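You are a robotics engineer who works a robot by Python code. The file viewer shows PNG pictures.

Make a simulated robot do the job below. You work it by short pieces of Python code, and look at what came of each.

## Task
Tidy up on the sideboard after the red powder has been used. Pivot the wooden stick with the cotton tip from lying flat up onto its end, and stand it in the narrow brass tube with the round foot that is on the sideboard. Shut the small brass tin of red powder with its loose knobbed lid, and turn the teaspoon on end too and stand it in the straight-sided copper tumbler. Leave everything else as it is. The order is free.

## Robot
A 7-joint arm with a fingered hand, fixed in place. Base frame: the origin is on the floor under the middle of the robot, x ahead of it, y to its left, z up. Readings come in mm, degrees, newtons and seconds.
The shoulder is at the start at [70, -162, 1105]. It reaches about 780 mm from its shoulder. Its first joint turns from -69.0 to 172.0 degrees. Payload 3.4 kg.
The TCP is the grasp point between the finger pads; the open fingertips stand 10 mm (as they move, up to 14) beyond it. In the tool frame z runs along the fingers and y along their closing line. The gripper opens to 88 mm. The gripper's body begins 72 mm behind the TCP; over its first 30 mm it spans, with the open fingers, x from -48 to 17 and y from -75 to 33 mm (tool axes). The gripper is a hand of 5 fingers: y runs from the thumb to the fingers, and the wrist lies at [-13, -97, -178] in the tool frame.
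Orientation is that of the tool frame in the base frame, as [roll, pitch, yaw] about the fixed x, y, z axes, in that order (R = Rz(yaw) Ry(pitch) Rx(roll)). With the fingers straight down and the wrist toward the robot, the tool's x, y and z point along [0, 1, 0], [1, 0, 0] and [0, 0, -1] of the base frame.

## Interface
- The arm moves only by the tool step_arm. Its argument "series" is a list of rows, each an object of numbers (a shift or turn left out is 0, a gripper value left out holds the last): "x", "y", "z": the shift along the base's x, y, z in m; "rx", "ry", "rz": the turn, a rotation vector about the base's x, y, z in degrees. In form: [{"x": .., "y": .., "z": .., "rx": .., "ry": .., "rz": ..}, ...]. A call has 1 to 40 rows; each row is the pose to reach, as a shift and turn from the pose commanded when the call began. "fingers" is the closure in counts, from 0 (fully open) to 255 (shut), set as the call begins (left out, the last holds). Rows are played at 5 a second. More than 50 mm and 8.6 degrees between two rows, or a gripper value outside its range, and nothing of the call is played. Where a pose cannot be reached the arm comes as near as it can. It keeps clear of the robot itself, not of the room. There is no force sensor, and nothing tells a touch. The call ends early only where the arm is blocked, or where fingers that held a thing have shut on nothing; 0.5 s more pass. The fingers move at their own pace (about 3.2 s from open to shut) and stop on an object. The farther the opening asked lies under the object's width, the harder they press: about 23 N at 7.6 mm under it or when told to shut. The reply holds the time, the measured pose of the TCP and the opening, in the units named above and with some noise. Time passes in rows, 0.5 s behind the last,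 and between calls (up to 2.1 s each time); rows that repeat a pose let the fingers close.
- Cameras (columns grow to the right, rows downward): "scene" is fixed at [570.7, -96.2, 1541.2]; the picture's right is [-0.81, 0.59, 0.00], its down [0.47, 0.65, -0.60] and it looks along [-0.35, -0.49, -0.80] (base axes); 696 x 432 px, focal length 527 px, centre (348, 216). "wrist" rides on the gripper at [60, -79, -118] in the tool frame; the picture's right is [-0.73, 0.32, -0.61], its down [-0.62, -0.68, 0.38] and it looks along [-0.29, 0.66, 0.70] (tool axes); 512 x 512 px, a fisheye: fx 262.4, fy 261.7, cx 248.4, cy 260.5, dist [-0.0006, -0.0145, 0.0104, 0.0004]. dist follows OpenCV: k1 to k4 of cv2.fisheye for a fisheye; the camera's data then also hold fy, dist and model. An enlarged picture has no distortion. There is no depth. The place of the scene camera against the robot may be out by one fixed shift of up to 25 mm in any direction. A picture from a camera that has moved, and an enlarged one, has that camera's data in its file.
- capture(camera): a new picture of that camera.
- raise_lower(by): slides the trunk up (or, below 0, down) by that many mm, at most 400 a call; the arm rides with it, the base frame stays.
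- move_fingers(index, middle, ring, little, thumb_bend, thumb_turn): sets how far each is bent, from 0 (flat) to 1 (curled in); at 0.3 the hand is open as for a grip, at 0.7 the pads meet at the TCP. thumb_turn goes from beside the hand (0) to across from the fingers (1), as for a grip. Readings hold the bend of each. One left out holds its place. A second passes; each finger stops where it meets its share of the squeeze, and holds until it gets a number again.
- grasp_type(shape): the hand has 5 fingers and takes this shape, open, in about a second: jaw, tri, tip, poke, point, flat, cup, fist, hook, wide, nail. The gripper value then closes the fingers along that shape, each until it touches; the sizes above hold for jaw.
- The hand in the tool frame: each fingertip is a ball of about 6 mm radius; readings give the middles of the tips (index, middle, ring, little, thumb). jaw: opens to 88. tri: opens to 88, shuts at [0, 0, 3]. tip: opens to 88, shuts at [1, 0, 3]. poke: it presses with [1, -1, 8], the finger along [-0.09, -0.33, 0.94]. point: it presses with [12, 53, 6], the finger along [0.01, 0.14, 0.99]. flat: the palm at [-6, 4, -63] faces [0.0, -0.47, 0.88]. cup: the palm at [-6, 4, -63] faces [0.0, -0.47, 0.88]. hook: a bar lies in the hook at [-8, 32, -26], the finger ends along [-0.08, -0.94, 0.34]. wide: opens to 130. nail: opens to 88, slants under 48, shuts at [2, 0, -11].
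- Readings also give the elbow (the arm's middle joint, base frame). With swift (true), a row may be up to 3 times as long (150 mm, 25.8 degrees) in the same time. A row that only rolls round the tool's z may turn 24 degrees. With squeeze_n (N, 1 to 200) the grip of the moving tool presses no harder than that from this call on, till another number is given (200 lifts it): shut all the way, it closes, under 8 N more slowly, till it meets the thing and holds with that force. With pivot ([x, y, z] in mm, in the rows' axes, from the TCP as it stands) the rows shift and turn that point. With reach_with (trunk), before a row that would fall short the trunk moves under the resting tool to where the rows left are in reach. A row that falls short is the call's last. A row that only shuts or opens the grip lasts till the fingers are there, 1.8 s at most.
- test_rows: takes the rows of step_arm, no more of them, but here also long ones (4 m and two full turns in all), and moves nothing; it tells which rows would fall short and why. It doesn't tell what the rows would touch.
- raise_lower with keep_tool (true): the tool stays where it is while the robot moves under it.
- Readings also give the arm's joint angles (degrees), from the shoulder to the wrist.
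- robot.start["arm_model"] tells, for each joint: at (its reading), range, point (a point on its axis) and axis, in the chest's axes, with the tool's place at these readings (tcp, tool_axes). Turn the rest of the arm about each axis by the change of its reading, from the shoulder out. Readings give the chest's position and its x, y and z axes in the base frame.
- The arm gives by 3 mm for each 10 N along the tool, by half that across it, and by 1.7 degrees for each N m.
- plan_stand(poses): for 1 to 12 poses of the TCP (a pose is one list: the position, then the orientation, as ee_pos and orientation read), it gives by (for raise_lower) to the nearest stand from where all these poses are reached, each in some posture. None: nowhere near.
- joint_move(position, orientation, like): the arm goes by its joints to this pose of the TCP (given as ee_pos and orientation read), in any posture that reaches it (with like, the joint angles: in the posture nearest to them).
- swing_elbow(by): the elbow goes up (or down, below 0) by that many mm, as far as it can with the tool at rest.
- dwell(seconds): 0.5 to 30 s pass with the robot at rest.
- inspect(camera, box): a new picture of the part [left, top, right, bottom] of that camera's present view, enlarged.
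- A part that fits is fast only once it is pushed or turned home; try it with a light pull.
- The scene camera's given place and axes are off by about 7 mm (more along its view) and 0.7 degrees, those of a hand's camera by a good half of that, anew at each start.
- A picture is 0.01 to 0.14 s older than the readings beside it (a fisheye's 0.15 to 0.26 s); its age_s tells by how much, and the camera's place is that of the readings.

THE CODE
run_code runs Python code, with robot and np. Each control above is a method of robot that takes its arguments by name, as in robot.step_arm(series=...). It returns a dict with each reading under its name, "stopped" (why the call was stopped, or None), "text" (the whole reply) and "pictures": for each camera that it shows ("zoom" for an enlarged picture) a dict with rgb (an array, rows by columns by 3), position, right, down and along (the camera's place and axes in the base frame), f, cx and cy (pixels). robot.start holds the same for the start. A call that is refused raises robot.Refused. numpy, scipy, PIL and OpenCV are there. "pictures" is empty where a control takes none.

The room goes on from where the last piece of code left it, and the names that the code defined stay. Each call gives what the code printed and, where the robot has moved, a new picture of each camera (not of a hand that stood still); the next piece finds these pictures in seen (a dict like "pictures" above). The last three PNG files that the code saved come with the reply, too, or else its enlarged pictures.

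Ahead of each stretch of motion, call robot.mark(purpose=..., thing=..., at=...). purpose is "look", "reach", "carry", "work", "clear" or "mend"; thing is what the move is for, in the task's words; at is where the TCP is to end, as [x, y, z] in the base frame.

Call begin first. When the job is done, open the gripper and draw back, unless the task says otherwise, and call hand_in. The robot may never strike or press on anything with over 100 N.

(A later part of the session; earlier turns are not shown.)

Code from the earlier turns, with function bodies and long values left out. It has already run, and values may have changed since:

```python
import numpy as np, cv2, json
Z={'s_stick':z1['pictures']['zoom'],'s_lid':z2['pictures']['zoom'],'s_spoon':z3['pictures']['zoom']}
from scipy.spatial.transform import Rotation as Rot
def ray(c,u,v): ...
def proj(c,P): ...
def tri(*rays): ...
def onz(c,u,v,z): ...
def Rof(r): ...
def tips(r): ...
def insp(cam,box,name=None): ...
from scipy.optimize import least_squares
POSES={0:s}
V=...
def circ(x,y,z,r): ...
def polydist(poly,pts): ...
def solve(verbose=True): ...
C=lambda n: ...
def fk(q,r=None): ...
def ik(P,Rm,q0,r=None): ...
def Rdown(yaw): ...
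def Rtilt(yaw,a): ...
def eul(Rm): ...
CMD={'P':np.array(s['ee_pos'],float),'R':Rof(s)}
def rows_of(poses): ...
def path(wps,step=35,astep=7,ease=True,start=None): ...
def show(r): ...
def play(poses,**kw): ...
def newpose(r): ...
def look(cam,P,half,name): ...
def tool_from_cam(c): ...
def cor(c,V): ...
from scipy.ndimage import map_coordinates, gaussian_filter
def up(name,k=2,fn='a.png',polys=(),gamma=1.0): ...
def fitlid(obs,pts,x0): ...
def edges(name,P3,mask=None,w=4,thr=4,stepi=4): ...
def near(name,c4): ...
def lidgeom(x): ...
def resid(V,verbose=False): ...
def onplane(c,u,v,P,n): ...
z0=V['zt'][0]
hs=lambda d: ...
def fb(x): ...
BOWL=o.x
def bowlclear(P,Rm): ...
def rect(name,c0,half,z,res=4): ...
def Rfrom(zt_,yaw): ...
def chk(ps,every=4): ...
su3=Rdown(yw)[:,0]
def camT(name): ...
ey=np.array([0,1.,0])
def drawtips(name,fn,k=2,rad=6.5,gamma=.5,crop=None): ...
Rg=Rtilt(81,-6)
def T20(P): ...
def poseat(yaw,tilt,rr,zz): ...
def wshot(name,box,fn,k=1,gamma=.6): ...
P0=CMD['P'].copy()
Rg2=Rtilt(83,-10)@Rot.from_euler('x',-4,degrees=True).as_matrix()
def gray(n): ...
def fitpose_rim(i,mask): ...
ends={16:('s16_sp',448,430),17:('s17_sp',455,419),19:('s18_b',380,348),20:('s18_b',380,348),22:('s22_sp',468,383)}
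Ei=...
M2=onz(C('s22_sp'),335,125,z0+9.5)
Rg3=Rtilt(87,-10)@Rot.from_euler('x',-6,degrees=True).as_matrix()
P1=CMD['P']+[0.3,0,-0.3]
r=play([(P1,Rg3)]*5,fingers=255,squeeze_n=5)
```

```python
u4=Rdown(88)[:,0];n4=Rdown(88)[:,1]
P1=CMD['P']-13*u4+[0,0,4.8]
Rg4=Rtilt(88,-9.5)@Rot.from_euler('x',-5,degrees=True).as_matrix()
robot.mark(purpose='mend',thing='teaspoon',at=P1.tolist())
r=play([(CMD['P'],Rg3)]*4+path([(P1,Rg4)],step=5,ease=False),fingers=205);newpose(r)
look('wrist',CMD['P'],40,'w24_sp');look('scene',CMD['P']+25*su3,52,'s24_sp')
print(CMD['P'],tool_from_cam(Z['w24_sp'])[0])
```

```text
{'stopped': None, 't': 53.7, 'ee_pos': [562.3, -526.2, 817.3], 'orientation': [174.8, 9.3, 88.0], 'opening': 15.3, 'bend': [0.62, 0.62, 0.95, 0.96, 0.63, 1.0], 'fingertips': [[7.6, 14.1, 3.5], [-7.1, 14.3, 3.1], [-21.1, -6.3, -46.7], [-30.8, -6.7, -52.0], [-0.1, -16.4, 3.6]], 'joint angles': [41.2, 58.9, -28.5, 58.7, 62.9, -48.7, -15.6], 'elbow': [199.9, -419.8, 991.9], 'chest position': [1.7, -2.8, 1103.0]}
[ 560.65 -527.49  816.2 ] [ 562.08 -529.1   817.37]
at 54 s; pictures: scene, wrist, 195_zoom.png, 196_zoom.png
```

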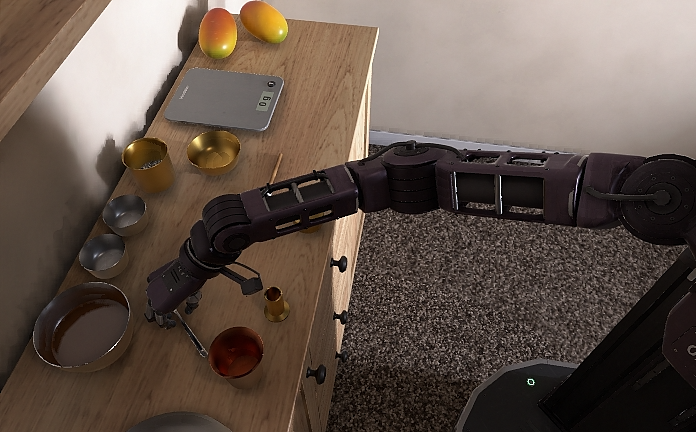

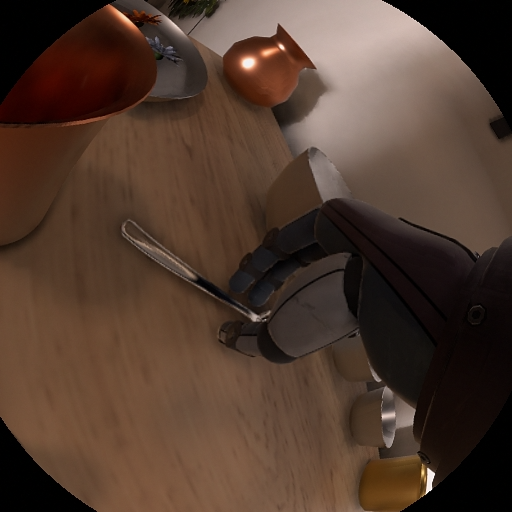

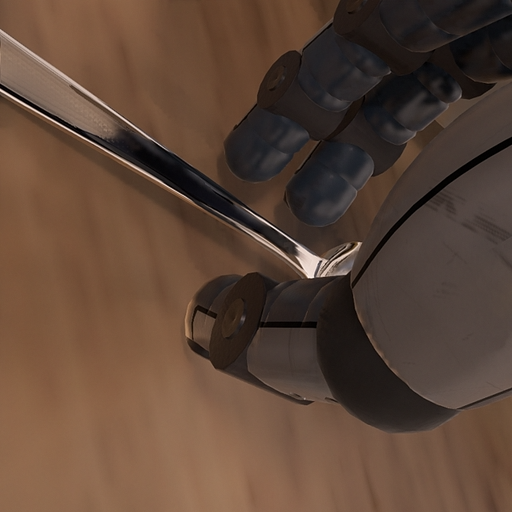

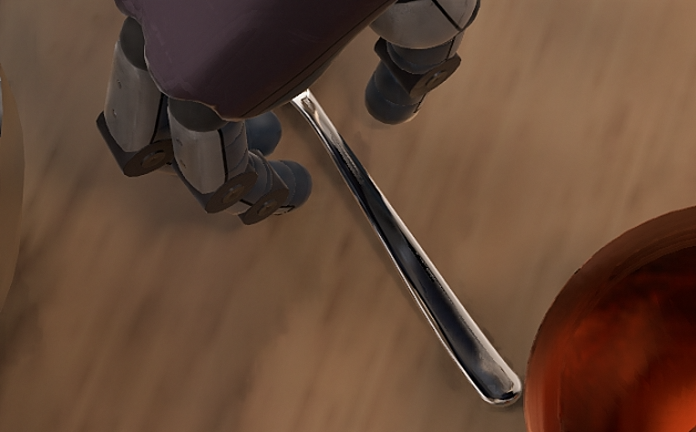

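```python
fitpose_rim(24,lambda u,v:np.hypot(u-248,v-260)<270);fitpose_rim(23,lambda u,v:np.hypot(u-248,v-260)<270)
ends[24]=('s24_sp',507,404);ends[23]=ends[22]
def handpose(i):
    p,R_=tool_from_cam(Z['w%d'%i]);c=C('w%d'%i);dRm=Rot.from_rotvec(V['pn%d'%i][3:],degrees=True).as_matrix()
    return c['position']+dRm@(p+V['pn%d'%i][:3]-c['position']),dRm@R_
for i in (22,23,24):
    p,R_=handpose(i);Ei=onz(C(ends[i][0]),*ends[i][1:],z0+2.2);out=[]
    for t in [(7.5,6,3.3),(-7.5,6,3.3),(0,-8.5,2.5)]:
        W=p+R_@t;d=np.linalg.norm((W-Ei)[:2]);out.append((float(round(d,1)),float(round(W[2]-z0-hs(d),1))))
    print(i,p,'end',Ei,out)
M2=onz(C('s24_sp'),322,122,z0+12.7);print(np.degrees(np.arctan2(*(Ei-M2)[1::-1])))
def direct(i,fw,fs,bw,bs):
    p,R_=handpose(i);cw,cs=C('w%d_sp'%i),C('s%d_sp'%i)
    o1,d1=ray(cs,*bs[0]);o2,d2=ray(cs,*bs[1]);nn=np.cross(d1,d2)
    B=np.array([onplane(cw,*a,o1,nn) for a in bw]);Bx=(B-p)@R_[:,0]
    for lab,a,b in zip(('index','middle','thumb'),fw,fs):
        P,e=tri(ray(cw,*a),ray(cs,*b));xx=(P-p)@R_[:,0];print(i,lab,R_.T@(P-p),'above bar',round(P[2]-np.interp(-xx,-Bx,B[:,2]),1),'z',P[2].round(1))
direct(22,[(249,159),(306,207),(217,315)],[(285,197),(264,141),(404,110)],[(150,175),(200,210),(250,239),(300,270)],[(328,110),(392,245)])
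direct(24,[(253,154),(314,198),(220,311)],[(286,186),(256,129),(395,94)],[(150,167),(200,194),(250,225),(300,255)],[(322,122),(392,232)])
direct(16,[(254,148),(302,192),(214,315)],[(281,245),(260,181),(442,137)],[(140,155),(200,200),(260,244),(305,278)],[(337,122),(385,250)])
```

```text
24 32 [-2.99  3.02 -3.33 -0.    0.    0.  ] med res 0.21098638801972844
23 37 [-2.35  0.37 -1.27 -0.02  0.01  0.  ] med res 0.1844000335513858
22 [ 557.82 -514.88  811.83] end [ 559.73 -450.65  803.02] [(58.4, -2.3), (72.9, -2.3), (64.6, -2.3)]
23 [ 558.9  -515.01  810.7 ] end [ 559.73 -450.65  803.02] [(58.1, -3.1), (72.7, -3.1), (65.1, -3.8)]
24 [ 559.09 -526.09  814.04] end [ 555.19 -447.72  803.02] [(72.4, -2.4), (87.0, -1.8), (78.7, -2.8)]
92.92065054992936
22 index [ 7.37 14.41  4.44] above bar -1.1 z 807.2
22 middle [-6.89 14.14  4.66] above bar -2.8 z 809.4
22 thumb [  0.84 -14.9    3.17] above bar -2.6 z 807.6
24 index [ 7.23 13.32  3.63] above bar -0.1 z 810.5
24 middle [-7.96 13.69  2.97] above bar -0.3 z 813.6
24 thumb [  0.57 -16.55   1.87] above bar -1.5 z 810.6
16 index [ 7.96 16.42  1.63] above bar 0.9 z 808.3
16 middle [-6.4  16.12  2.61] above bar -0.4 z 809.8
16 thumb [  0.15 -17.69   3.85] above bar -1.6 z 807.4
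at 54 s; pictures: none, as the robot has not moved
```

```python
def hp(n,a=1.2,b=4):
    g=np.log(Z[n]['rgb'].astype(float).mean(2)+5);return gaussian_filter(g,a)-gaussian_filter(g,b)
from scipy.ndimage import binary_erosion,maximum_filter
def woodmask(n):
    im=gaussian_filter(Z[n]['rgb'].astype(float),(1,1,0));rg=im[...,1]/(im[...,0]+1);rb=im[...,2]/(im[...,0]+1)
    m=(rg>.58)&(rg<.76)&(rb>.35)&(rb<.6)&(im[...,0]>55)&(maximum_filter(np.abs(hp(n)),5)<.06)
    return binary_erosion(m,iterations=4)
def align(i,j,c0,half=130):
    a,b='w%d'%i,'w%d'%j;xs=np.arange(-half,half,1.5);X,Y=np.meshgrid(xs+c0[0],xs+c0[1]);P=np.stack([X.ravel(),Y.ravel(),z0+0*X.ravel()],1)
    k='pn%d'%j;V[k]=V['pn%d'%i].copy();V[k][:3]+=(np.array(POSES[j]['ee_pos'])-tool_from_cam(Z[b])[0]-np.array(POSES[i]['ee_pos'])+tool_from_cam(Z[a])[0])*.5
    sm=lambda im,uv:map_coordinates(im,[uv[:,1],uv[:,0]],order=1,cval=0)
    ok=(sm(woodmask(a).astype(float),proj(C(a),P))>.99)&(sm(woodmask(b).astype(float),proj(C(b),P))>.99);P=P[ok]
    for s1,s2 in ((4,10),(2.2,6),(1.1,4)):
        A=sm(hp(a,s1,s2),proj(C(a),P));Bm=hp(b,s1,s2)
        def f(x):
            V[k]=x;return np.r_[(sm(Bm,proj(C(b),P))-A)/.01,x[3:]/.1]
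        o=least_squares(f,V[k]+1e-2,loss='cauchy',x_scale=[1,1,1,.3,.3,.3],diff_step=None);f(o.x)
    print(i,j,len(P),'corr',np.corrcoef(A,sm(Bm,proj(C(b),P)))[0,1].round(2),V[k],'hand',handpose(j)[0])
for j in (16,17,19,20,23,24): align(22,j,(540,-510))
for i in (16,17,19,20,22,23,24):
    p,R_=handpose(i);Ei=onz(C(ends[i][0]),*ends[i][1:],z0+2.2);out=[]
    for t in [(7.5,6,3.3),(-7.5,6,3.3),(0,-8.5,2.5)]:
        W=p+R_@t;d=np.linalg.norm((W-Ei)[:2]);out.append((float(round(d,1)),float(round(W[2]-z0-hs(d),1))))
    print(i,out)
```

```text
22 16 9442 corr 0.95 [-2.61  1.05 -0.22 -0.    0.08  0.  ] hand [ 559.28 -507.37  811.32]
22 17 9695 corr 0.95 [-2.81  0.99 -1.45 -0.09  0.05 -0.06] hand [ 559.13 -507.64  811.43]
22 19 10825 corr 0.94 [-3.84  0.54  1.21  0.05  0.06 -0.07] hand [ 557.17 -522.28  812.21]
22 20 10721 corr 0.92 [-3.89  0.11 -0.18  0.08  0.05 -0.09] hand [ 557.47 -522.33  810.84]
22 23 10412 corr 0.95 [-3.03  0.61 -0.72 -0.11  0.07  0.04] hand [ 558.17 -514.86  811.28]
22 24 10233 corr 0.94 [-3.56  3.4  -2.66 -0.24  0.05  0.04] hand [ 558.49 -526.04  814.95]
16 [(48.7, -1.2), (63.3, -1.5), (56.2, -0.7)]
17 [(49.7, -1.3), (64.4, -1.6), (56.7, -0.7)]
19 [(64.4, -2.9), (79.2, -3.9), (71.2, -2.6)]
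20 [(64.4, -4.3), (79.2, -5.3), (71.2, -3.9)]
22 [(58.4, -2.3), (72.9, -2.3), (64.6, -2.3)]
23 [(57.9, -2.5), (72.5, -2.5), (65.1, -3.2)]
24 [(72.3, -1.5), (86.9, -0.9), (78.7, -1.9)]
at 54 s; pictures: none, as the robot has not moved
```

```python
Rg4=Rtilt(91,-9.5)@Rot.from_euler('x',-3.5,degrees=True).as_matrix()
P1=CMD['P']+2.0*u4+[0,0,0.9]
r=play([(P1,Rg4)]*2);newpose(r)
look('wrist',CMD['P'],40,'w25_sp');look('scene',CMD['P']+25*su3,52,'s25_sp')
align(22,25,(540,-510));ends[25]=ends[24]
def deltas(i):
    p,R_=handpose(i);Ei=onz(C(ends[i][0]),*ends[i][1:],z0+2.2);out=[]
    for t in [(7.5,6,3.3),(-7.5,6,3.3),(0,-8.5,2.5)]:
        W=p+R_@t;d=np.linalg.norm((W-Ei)[:2]);out.append((float(round(d,1)),float(round(W[2]-z0-hs(d),1))))
    print(i,out)
deltas(25)
```

```text
{'stopped': None, 't': 54.3, 'ee_pos': [562.7, -524.1, 818.0], 'orientation': [176.5, 9.0, 91.2], 'opening': 15.3, 'bend': [0.62, 0.62, 0.95, 0.96, 0.63, 1.0], 'fingertips': [[7.6, 14.1, 3.5], [-7.1, 14.3, 3.1], [-21.1, -6.3, -46.7], [-30.8, -6.7, -52.0], [-0.1, -16.4, 3.6]], 'joint angles': [43.3, 58.2, -28.8, 56.2, 65.6, -51.0, -21.3], 'elbow': [207.1, -417.1, 993.8], 'chest position': [1.9, -2.7, 1103.0]}
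22 25 10486 corr 0.93 [-1.86  1.47 -1.1  -0.38 -0.19 -0.51] hand [ 558.7  -525.92  816.85]
25 [(71.9, 0.3), (86.6, 0.8), (78.9, 0.2)]
at 54 s; pictures: scene, wrist, 200_zoom.png, 201_zoom.png
```

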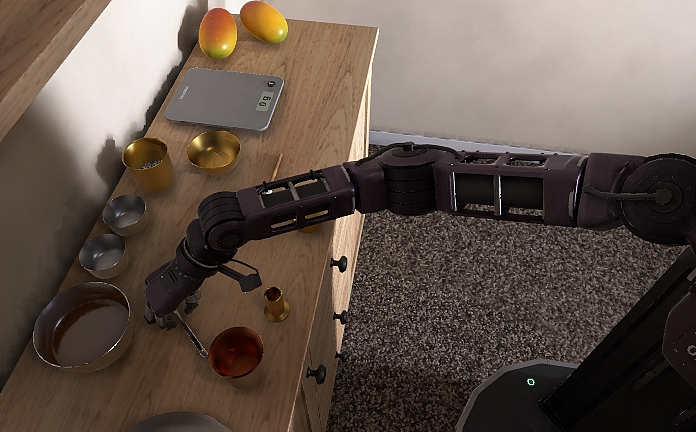

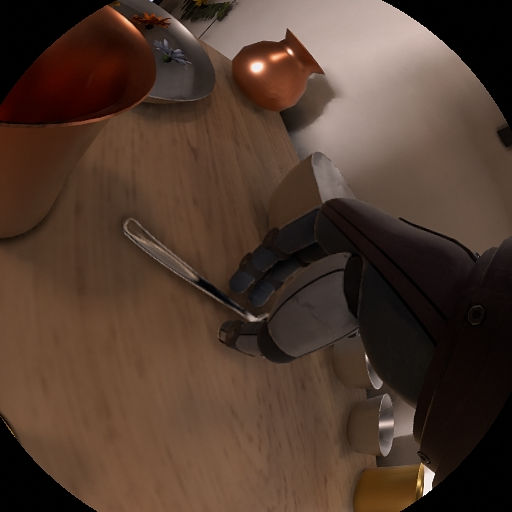

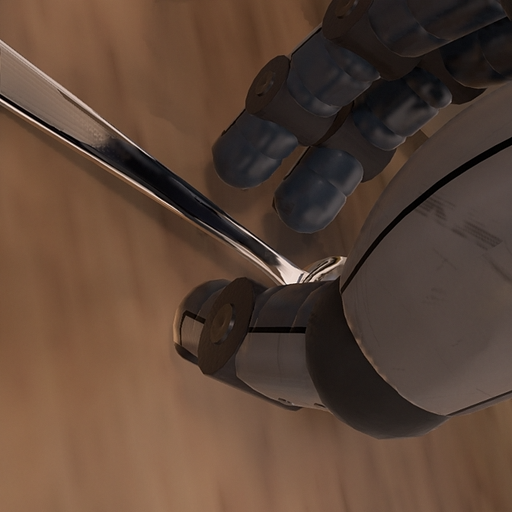

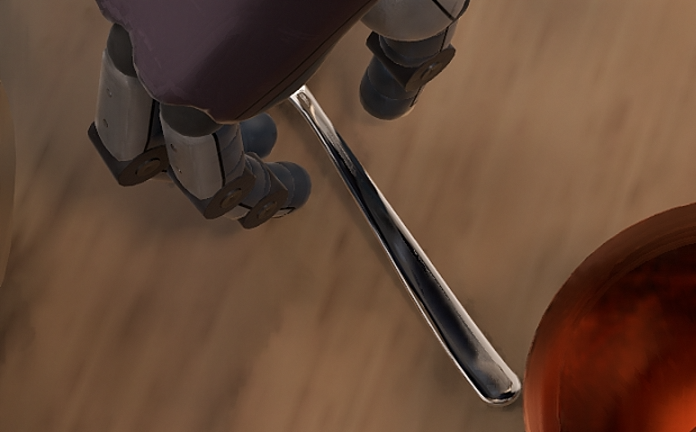

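```python
r=play([(CMD['P']+[0,0,-0.6],Rg4)]*5,fingers=255,squeeze_n=5);newpose(r)
look('wrist',CMD['P'],40,'w26_sp');look('scene',CMD['P']+25*su3,52,'s26_sp')
align(22,26,(540,-510));ends[26]=ends[24];deltas(26)
```

```text
{'stopped': None, 't': 56.4, 'ee_pos': [562.9, -524.3, 818.0], 'orientation': [176.3, 9.2, 90.9], 'opening': 0.1, 'bend': [0.69, 0.71, 1.0, 1.0, 0.7, 1.0], 'fingertips': [[8.7, 4.5, 3.5], [-7.1, 5.6, 1.7], [-20.8, -6.8, -53.2], [-31.5, -5.2, -57.6], [0.3, -2.4, 1.6]], 'joint angles': [43.3, 58.3, -28.7, 56.2, 65.6, -51.0, -21.4], 'elbow': [207.1, -417.1, 993.8], 'chest position': [1.8, -3.5, 1103.2]}
22 26 10400 corr 0.92 [-2.2   0.84 -0.74 -0.09  0.02  0.02] hand [ 558.44 -525.63  818.82]
26 [(71.5, 2.4), (86.2, 2.7), (78.7, 2.2)]
at 56 s; pictures: scene, wrist, 205_zoom.png, 206_zoom.png
```

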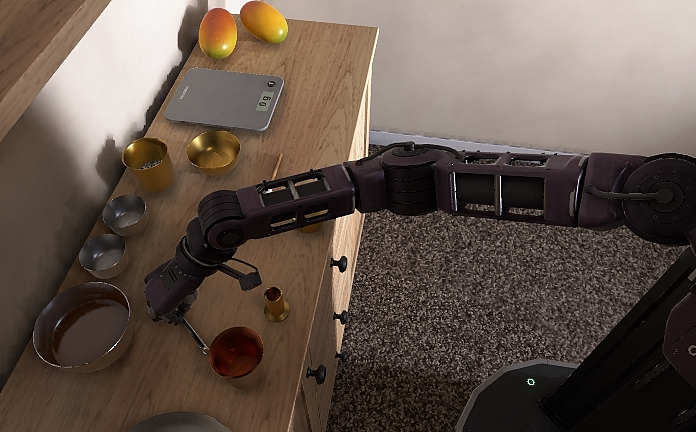

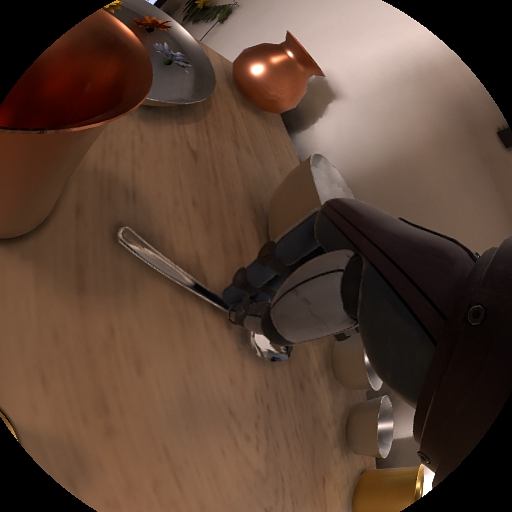

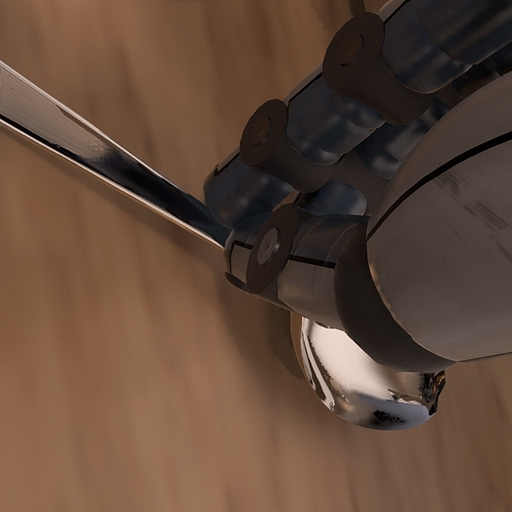

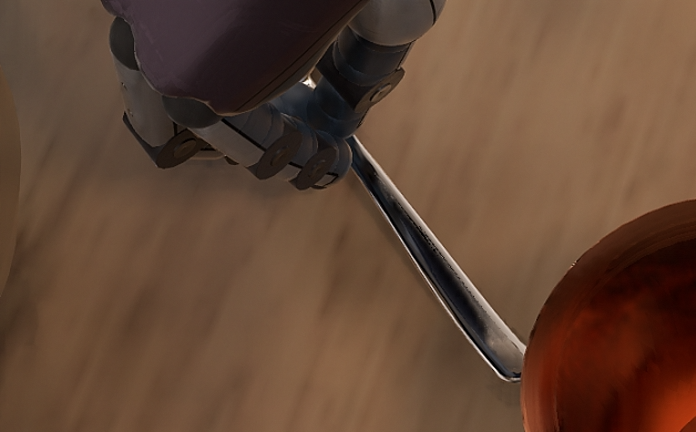

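```python
print('pose13 upper edge');
for a in [(120,118),(175,146),(225,178),(260,210)]: print(onplane(camT('w13_b'),*a,np.array([0,-5.3,0]),ey))
print('pose13 lower edge');
for a in [(150,175),(200,212),(240,239)]: print(onplane(camT('w13_b'),*a,np.array([0,-6.5,0]),ey))
print('behind',onplane(camT('w13_b'),370,306,np.array([0,-2.5,0]),ey))
V['pn21']=V['pn20'].copy()
p,R_=handpose(21)
for lab,a,b in [('end',(170,33),(412,301)),('index PIP',(353,146),(265,205)),('thumb IP',(290,298),(403,143))]:
    P,e=tri(ray(C('w21_c'),*a),ray(C('s21_sp'),*b));print(lab,P,R_.T@(P-p),e[0])
print('21 bowl',onz(C('w21_c'),362,404,806))
z=insp('wrist',[205,255,295,345],'w26_b');z['pose']=26;drawtips('w26_b','a.png',2,gamma=.45)
z=insp('scene',[155,295,215,340],'s26_b');z['pose']=26;up('s26_b',2,'b.png',gamma=.45)
drawtips('w13_b','c.png',2,gamma=.5,crop=(20,60,420,400))
```

```text
pose13 upper edge
[29.66 -5.3  -7.  ]
[22.4  -5.3  -9.54]
[ 14.92  -5.3  -10.73]
[ 8.25 -5.3  -9.88]
pose13 lower edge
[21.24 -6.5  -2.6 ]
[12.79 -6.5  -2.77]
[ 6.2  -6.5  -3.41]
behind [-16.5   -2.5   -3.67]
end [ 559.44 -461.46  866.58] [ 57.65  -6.03 -42.33] 0.8346737404131606
index PIP [ 575.32 -507.45  856.81] [ 16.07  16.96 -28.  ] 1.0798510809696087
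thumb IP [ 544.75 -512.95  841.38] [  7.55 -12.3  -11.46] 0.9026963755850101
21 bowl [ 547.12 -575.29  806.  ]
at 56 s; pictures: a.png, b.png, c.png
```

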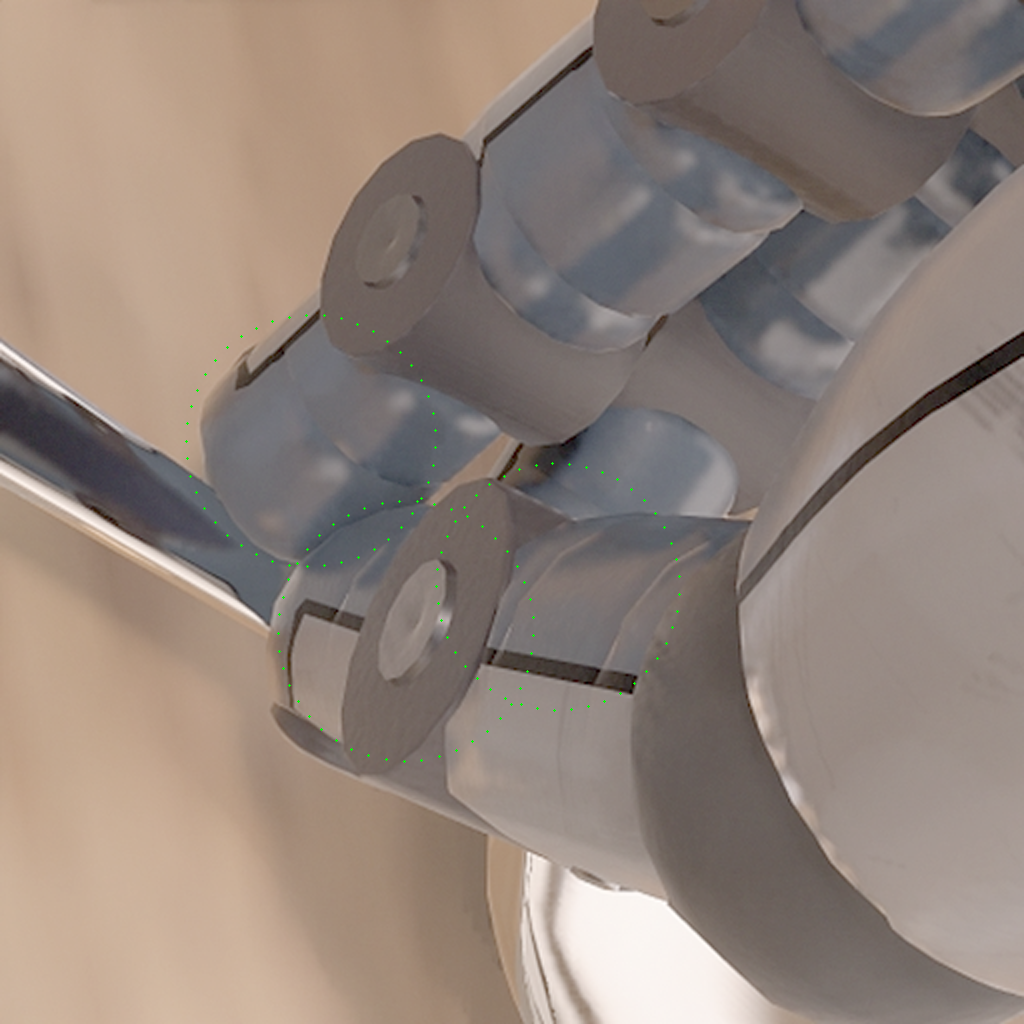

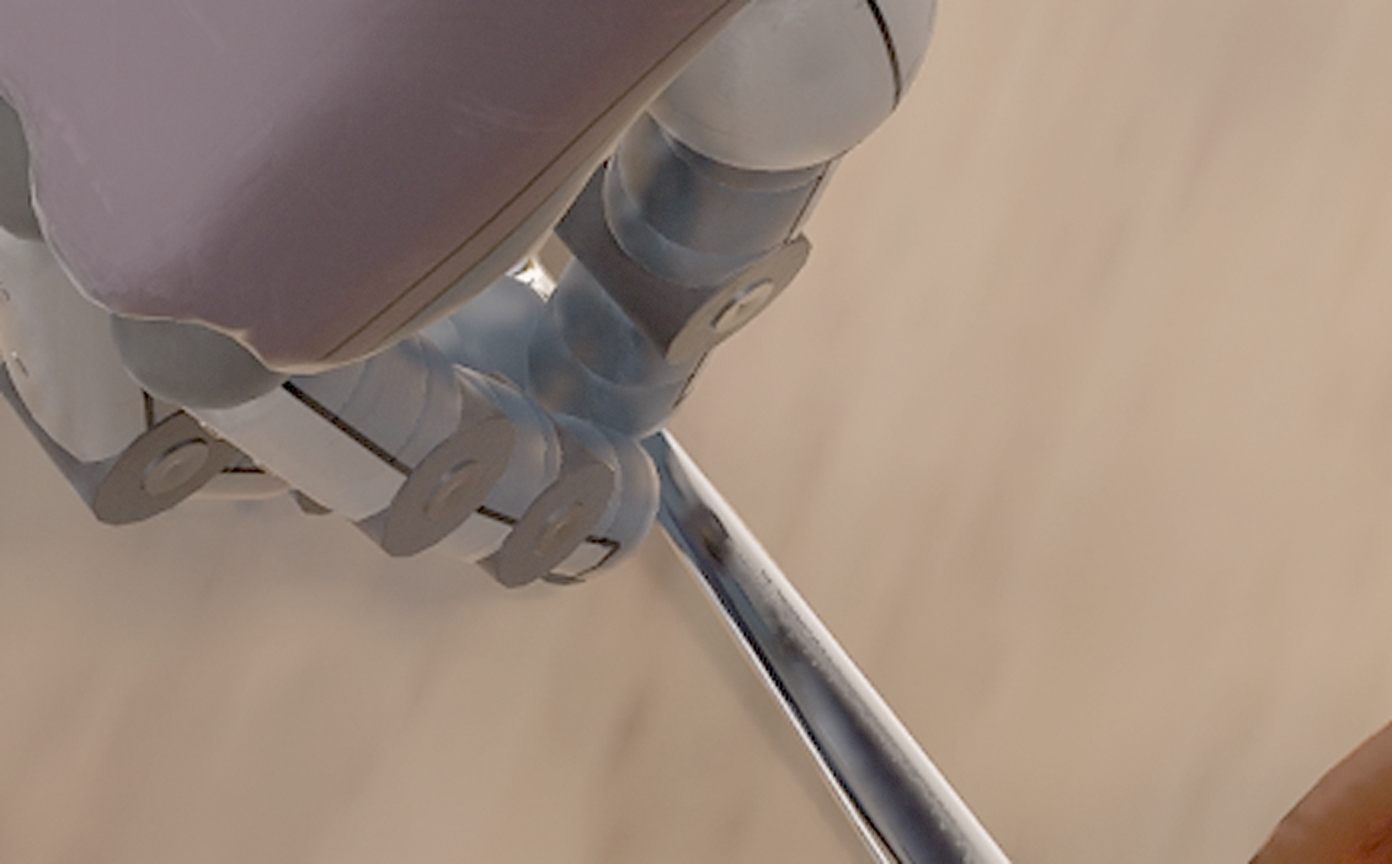

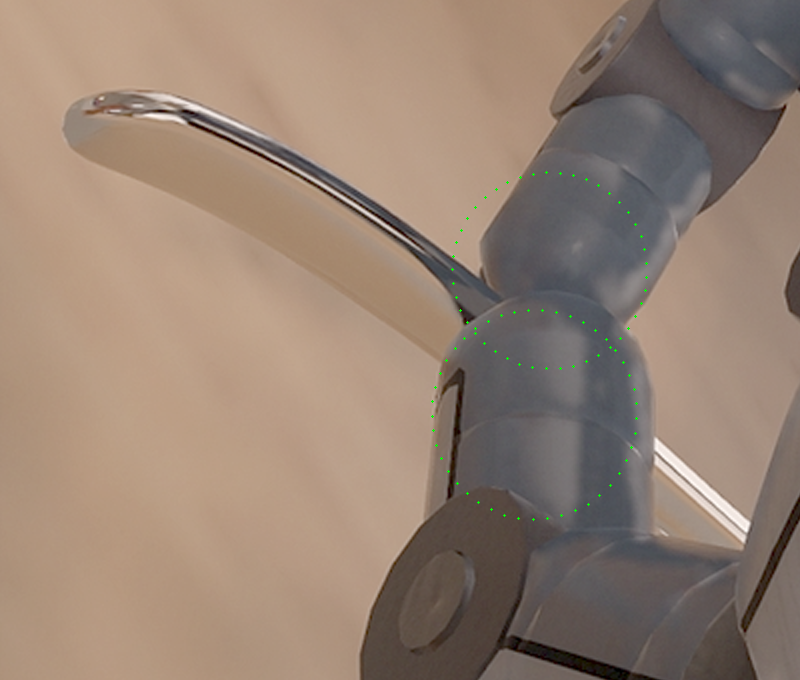

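```python
cs=C('s26_sp');E=onz(cs,515,381,z0+2.2);M2=onz(cs,368,170,z0+9.5);yw=np.degrees(np.arctan2(*(E-M2)[1::-1]));print(E,M2,yw)
u5=Rdown(yw)[:,0];n5=Rdown(yw)[:,1]
Rn5=Rtilt(yw-3,-10)@Rot.from_euler('x',-3,degrees=True).as_matrix()
pinN=np.array([2.3,-1.5,-11.])
Gp=E-58*u5+[3.0,0,0];Gp[2]=z0+hs(58)-0.3
Pg=Gp-Rn5@pinN;print('Pg',Pg,'cam',Pg+Rn5@np.array([58,-77,-112]))
Pup=Pg+[0,0,42]-6*n5
for q in [(8,55,2),(-4,55,2),(-14,50,-20)]: W=Pup+Rn5@q;print(np.linalg.norm(W[:2]-BOWL[:2])-BOWL[3],W[2])
robot.mark(purpose='mend',thing='teaspoon',at=Pg.tolist())
r=play(path([(CMD['P']+[0,0,12],Rg4),(Pup,Rn5)],step=7));newpose(r)
look('wrist',Gp,45,'w27_sp');look('scene',Gp+15*u5,52,'s27_sp')
```

```text
[ 551.41 -449.69  803.02] [ 555.97 -511.55  810.32] 94.21984598837794
Pg [ 560.84 -511.65  799.24] cam [ 476.48 -437.59  895.35]
24.50619667373425 840.7196129335422
16.708196171962356 842.8033910655454
18.221888894244415 865.91824694556
{'stopped': None, 't': 58.0, 'ee_pos': [556.7, -511.0, 841.2], 'orientation': [176.9, 9.5, 91.1], 'opening': 0.1, 'bend': [0.7, 0.71, 1.0, 1.0, 0.71, 1.0], 'fingertips': [[7.1, 3.1, 2.4], [-8.0, 5.4, 2.5], [-20.9, -4.9, -52.2], [-31.1, -6.1, -56.9], [-1.1, -3.1, 0.2]], 'joint angles': [42.1, 61.4, -28.7, 64.9, 63.3, -54.4, -14.0], 'elbow': [193.4, -424.6, 1000.9], 'chest position': [1.0, -2.1, 1103.9]}
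at 58 s; pictures: scene, wrist, 212_zoom.png, 213_zoom.png
```

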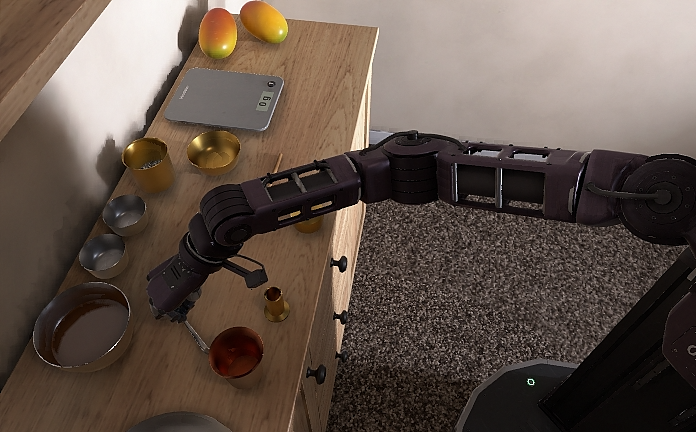

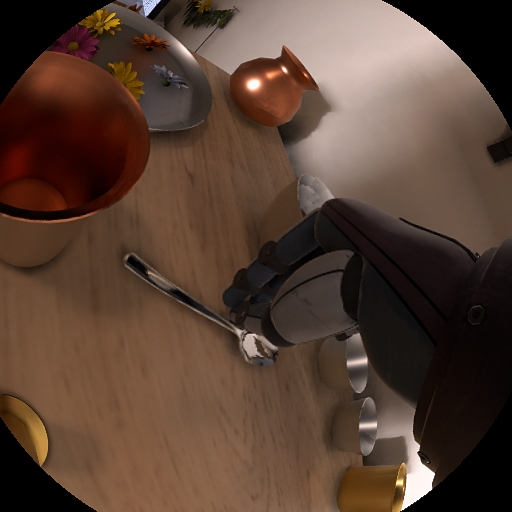

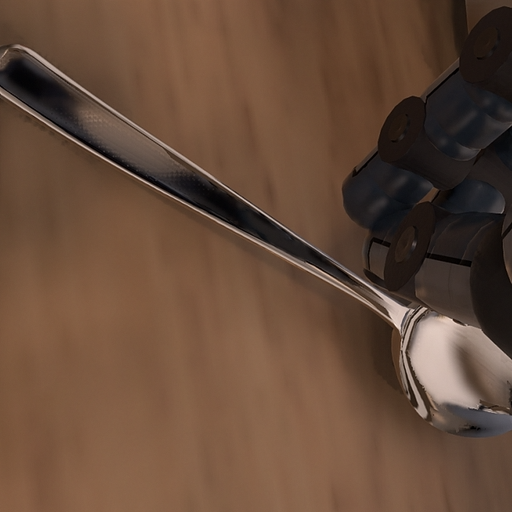

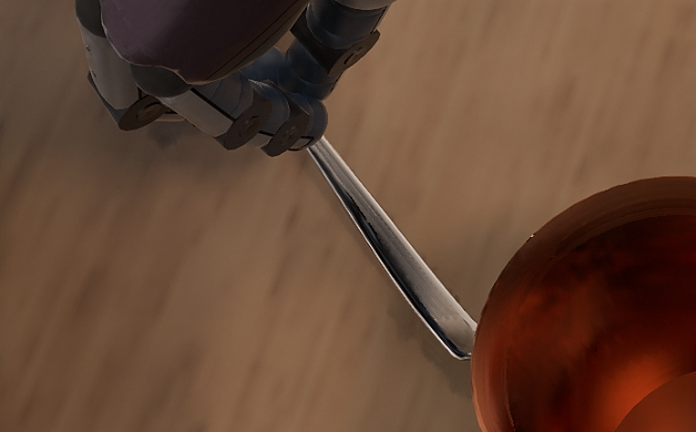

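```python
show(robot.grasp_type(shape='nail'))
ps=path([(Pg+[0,0,22],Rn5)],step=2.6,ease=False)+[(Pg+[0,0,d],Rn5) for d in (17,12,7,3,0.5,0,0)]
r=play(ps,fingers=200,squeeze_n=5);newpose(r)
look('wrist',Gp,40,'w28_sp');look('scene',Gp+15*u5,50,'s28_sp')
align(22,28,(540,-510))
def deltasN(i,Ei):
    p,R_=handpose(i);out=[]
    for t in [(2.5,5,-10.5),(2,-10,-11.5)]:
        W=p+R_@t;d=np.linalg.norm((W-Ei)[:2]);out.append((float(round(d,1)),float(round(W[2]-z0-hs(d),1)),float(round((W-Ei)@n5,1))))
    print(i,out)
deltasN(28,E)
```

```text
{'stopped': None, 't': 58.9, 'ee_pos': [556.9, -510.9, 841.3], 'orientation': [177.2, 9.9, 91.2], 'opening': 78.8, 'bend': [0.32, 0.91, 0.96, 0.97, 0.33, 0.98], 'fingertips': [[1.3, 48.0, 2.3], [-7.9, -4.4, -37.5], [-21.4, -7.2, -47.4], [-30.8, -6.9, -52.7], [0.5, -47.6, 1.9]], 'joint angles': [42.4, 61.3, -29.0, 64.9, 62.8, -54.8, -13.9], 'elbow': [198.4, -425.0, 1002.7], 'chest position': [1.0, -2.1, 1103.9]}
{'stopped': None, 't': 62.4, 'ee_pos': [560.5, -509.9, 799.5], 'orientation': [177.2, 9.9, 91.2], 'opening': 18.8, 'bend': [0.71, 0.93, 0.95, 0.96, 0.5, 1.0], 'fingertips': [[1.6, 16.4, -9.7], [-7.1, -2.2, -39.8], [-21.3, -6.0, -45.8], [-31.3, -7.7, -52.0], [1.2, -15.6, -11.1]], 'joint angles': [40.6, 57.5, -29.4, 59.1, 62.5, -49.5, -17.2], 'elbow': [202.8, -416.1, 987.8], 'chest position': [1.1, -2.1, 1103.9]}
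22 28 9850 corr 0.93 [-2.87  1.5  -0.11  0.12 -0.07  0.01] hand [ 557.91 -511.2   799.66]
28 [(58.1, -0.1, 6.7), (58.0, 0.3, -8.4)]
at 62 s; pictures: scene, wrist, 218_zoom.png, 219_zoom.png
```

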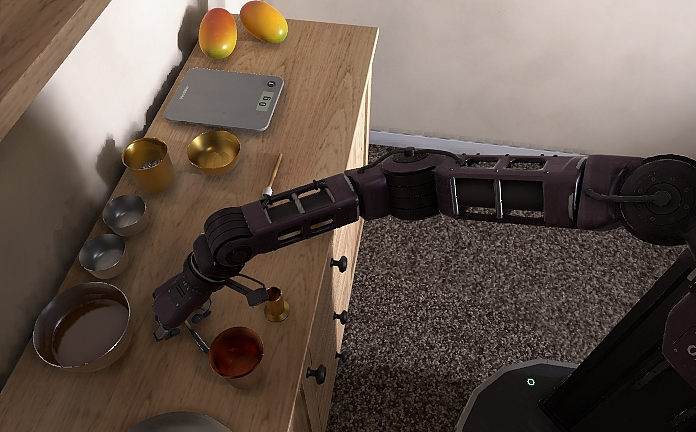

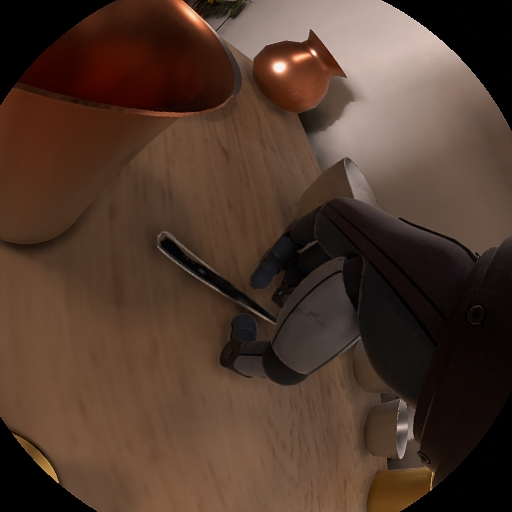

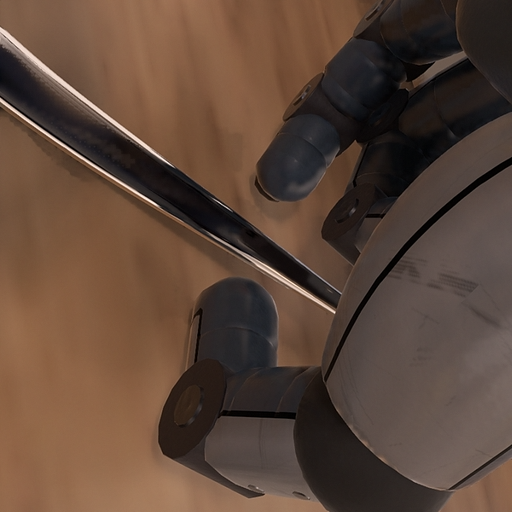

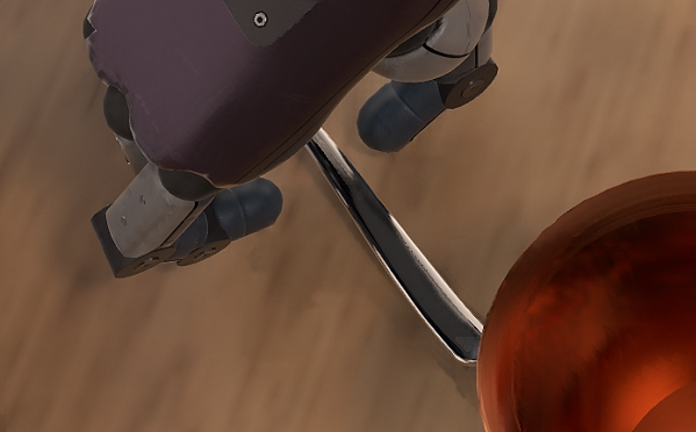

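```python
r=play([(CMD['P']+[0,0,-0.6]-1.0*n5,Rn5)]*4,fingers=255,squeeze_n=5);newpose(r)
wshot('w29_b',[195,250,305,360],'a.png',2,.5);look('scene',Gp+15*u5,50,'s29_sp');up('s29_sp',2,'b.png',gamma=.5)
align(22,29,(540,-510));deltasN(29,E)
```

```text
{'stopped': None, 't': 63.7, 'ee_pos': [560.2, -510.5, 798.6], 'orientation': [177.2, 9.9, 91.2], 'opening': 3.0, 'bend': [0.76, 0.95, 0.97, 0.98, 0.5, 1.0], 'fingertips': [[4.4, 5.0, -11.2], [-7.4, -2.9, -42.5], [-21.1, -5.8, -48.4], [-29.8, -6.9, -53.4], [2.1, -10.0, -13.4]], 'joint angles': [40.2, 57.7, -29.3, 59.4, 62.5, -49.4, -17.0], 'elbow': [204.2, -413.7, 988.3], 'chest position': [1.1, -2.1, 1103.9]}
22 29 9948 corr 0.92 [-2.3   1.03 -0.77  0.   -0.01 -0.06] hand [ 556.75 -511.59  798.46]
29 [(58.3, -1.3, 5.5), (58.5, -1.0, -9.6)]
at 64 s; pictures: scene, wrist, a.png, b.png
```

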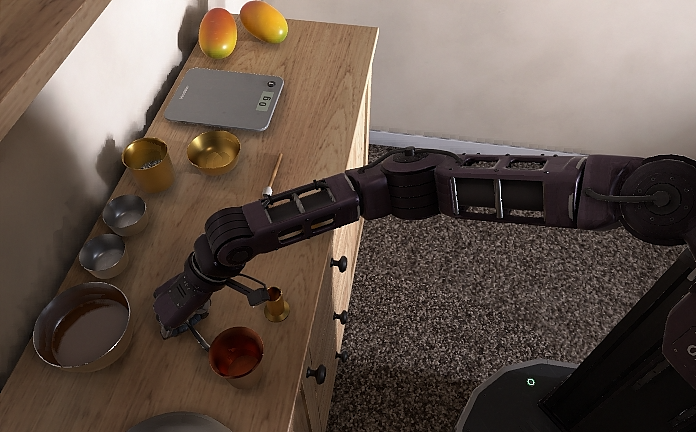

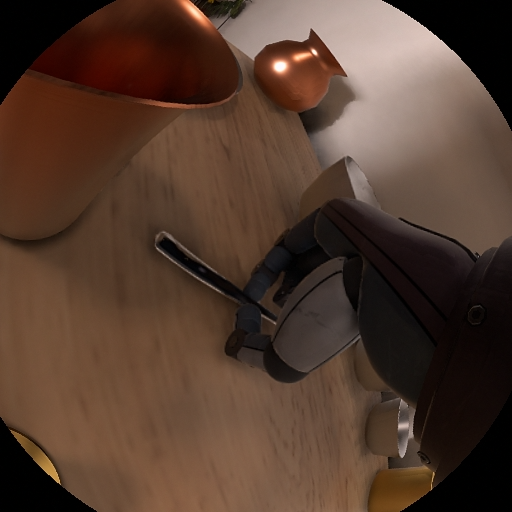

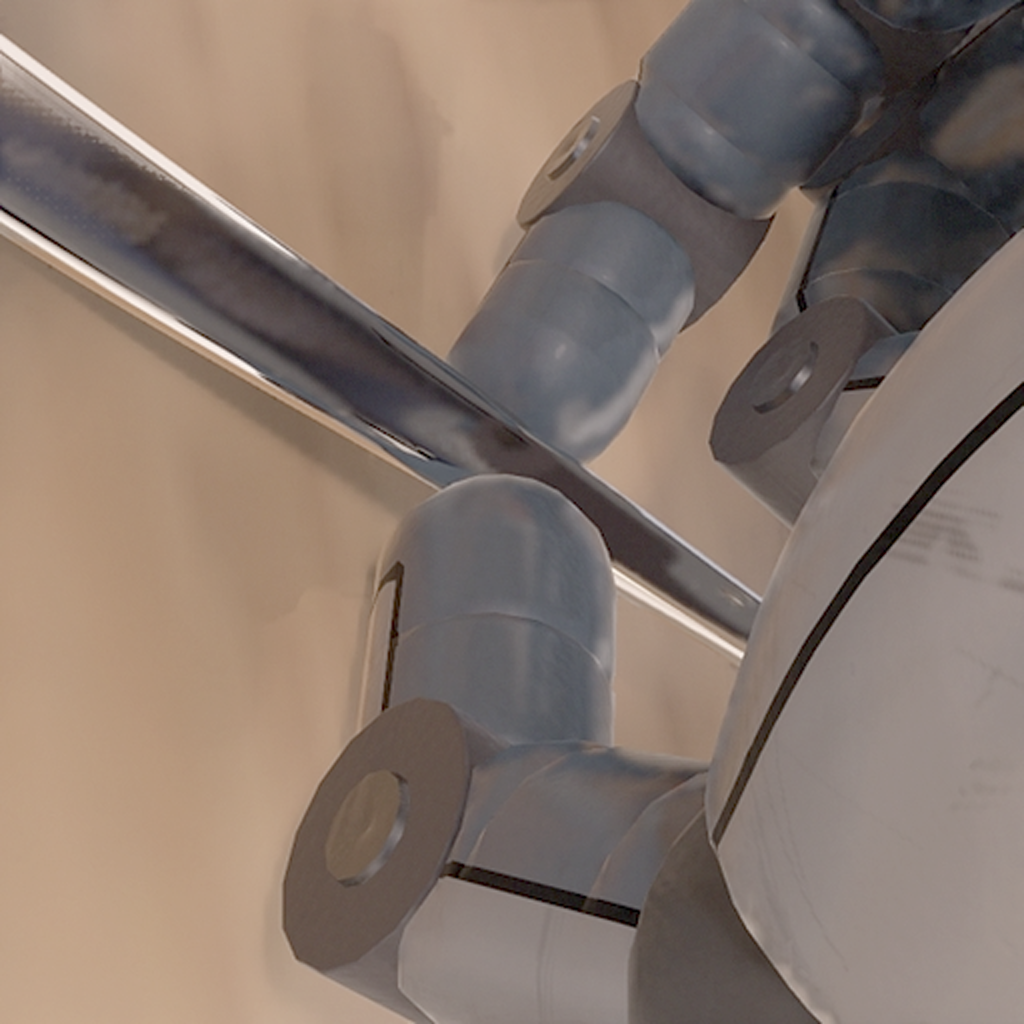

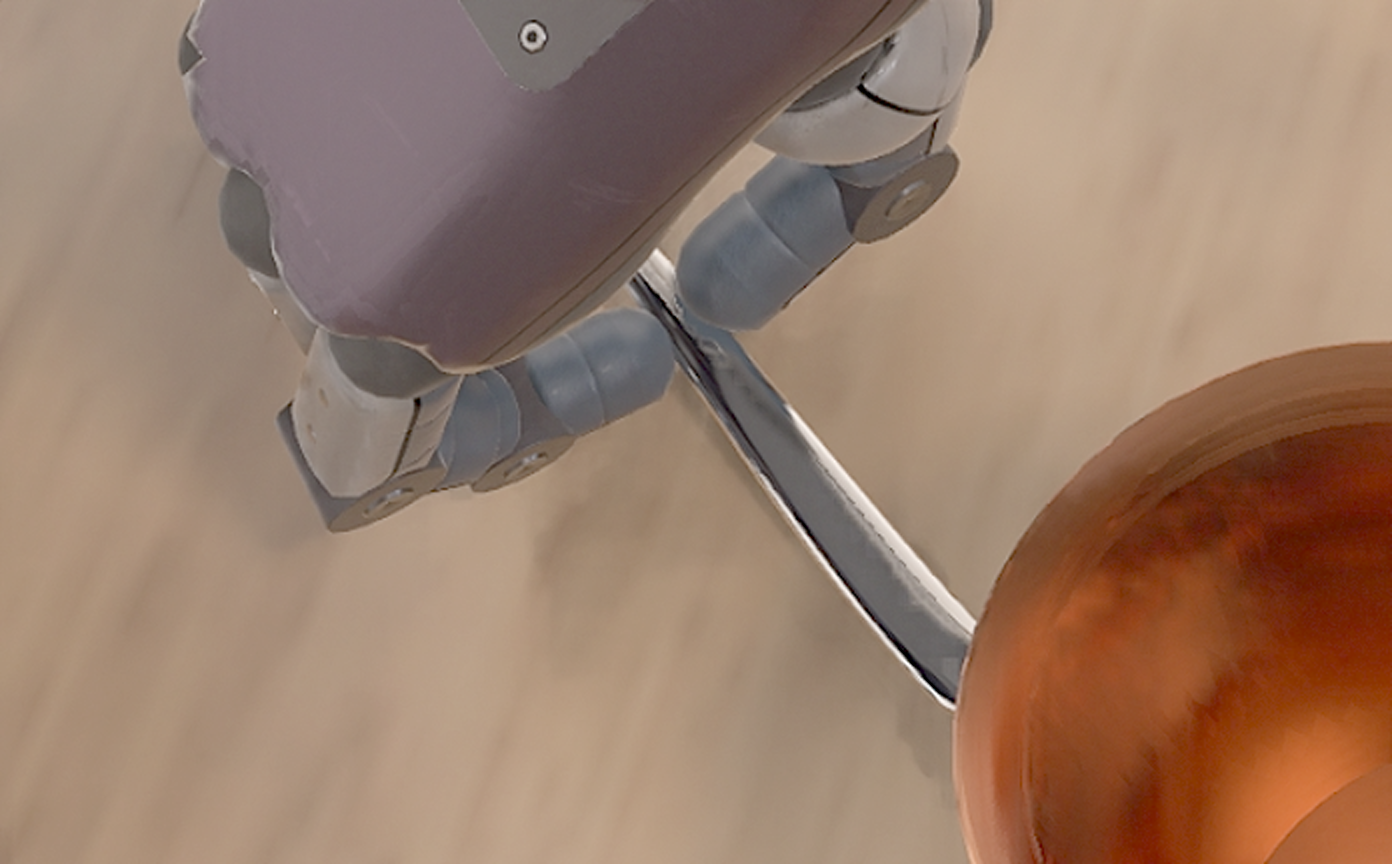

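```python
P0=CMD['P'].copy()
robot.mark(purpose='carry',thing='teaspoon',at=[521.0,-365.0,890.0])
r=play([(P0+[0,0,d],Rn5) for d in (1.5,4,9,15,20)]);newpose(r)
wshot('w30_c',[135,195,325,385],'a.png',2,.5);look('scene',Gp+15*u5+[0,0,15],50,'s30_sp');up('s30_sp',2,'b.png',gamma=.5)
```

```text
{'stopped': None, 't': 65.1, 'ee_pos': [559.9, -510.9, 819.7], 'orientation': [177.2, 9.9, 91.2], 'opening': 1.4, 'bend': [0.76, 1.0, 1.0, 1.0, 0.5, 1.0], 'fingertips': [[3.2, 3.9, -11.1], [-7.4, -1.8, -47.7], [-20.6, -3.8, -54.1], [-31.1, -5.5, -57.9], [2.1, -10.0, -13.4]], 'joint angles': [41.5, 59.0, -29.0, 61.6, 62.3, -52.1, -15.7], 'elbow': [203.5, -417.5, 991.9], 'chest position': [1.1, -2.1, 1103.9]}
at 65 s; pictures: scene, wrist, a.png, b.png
```

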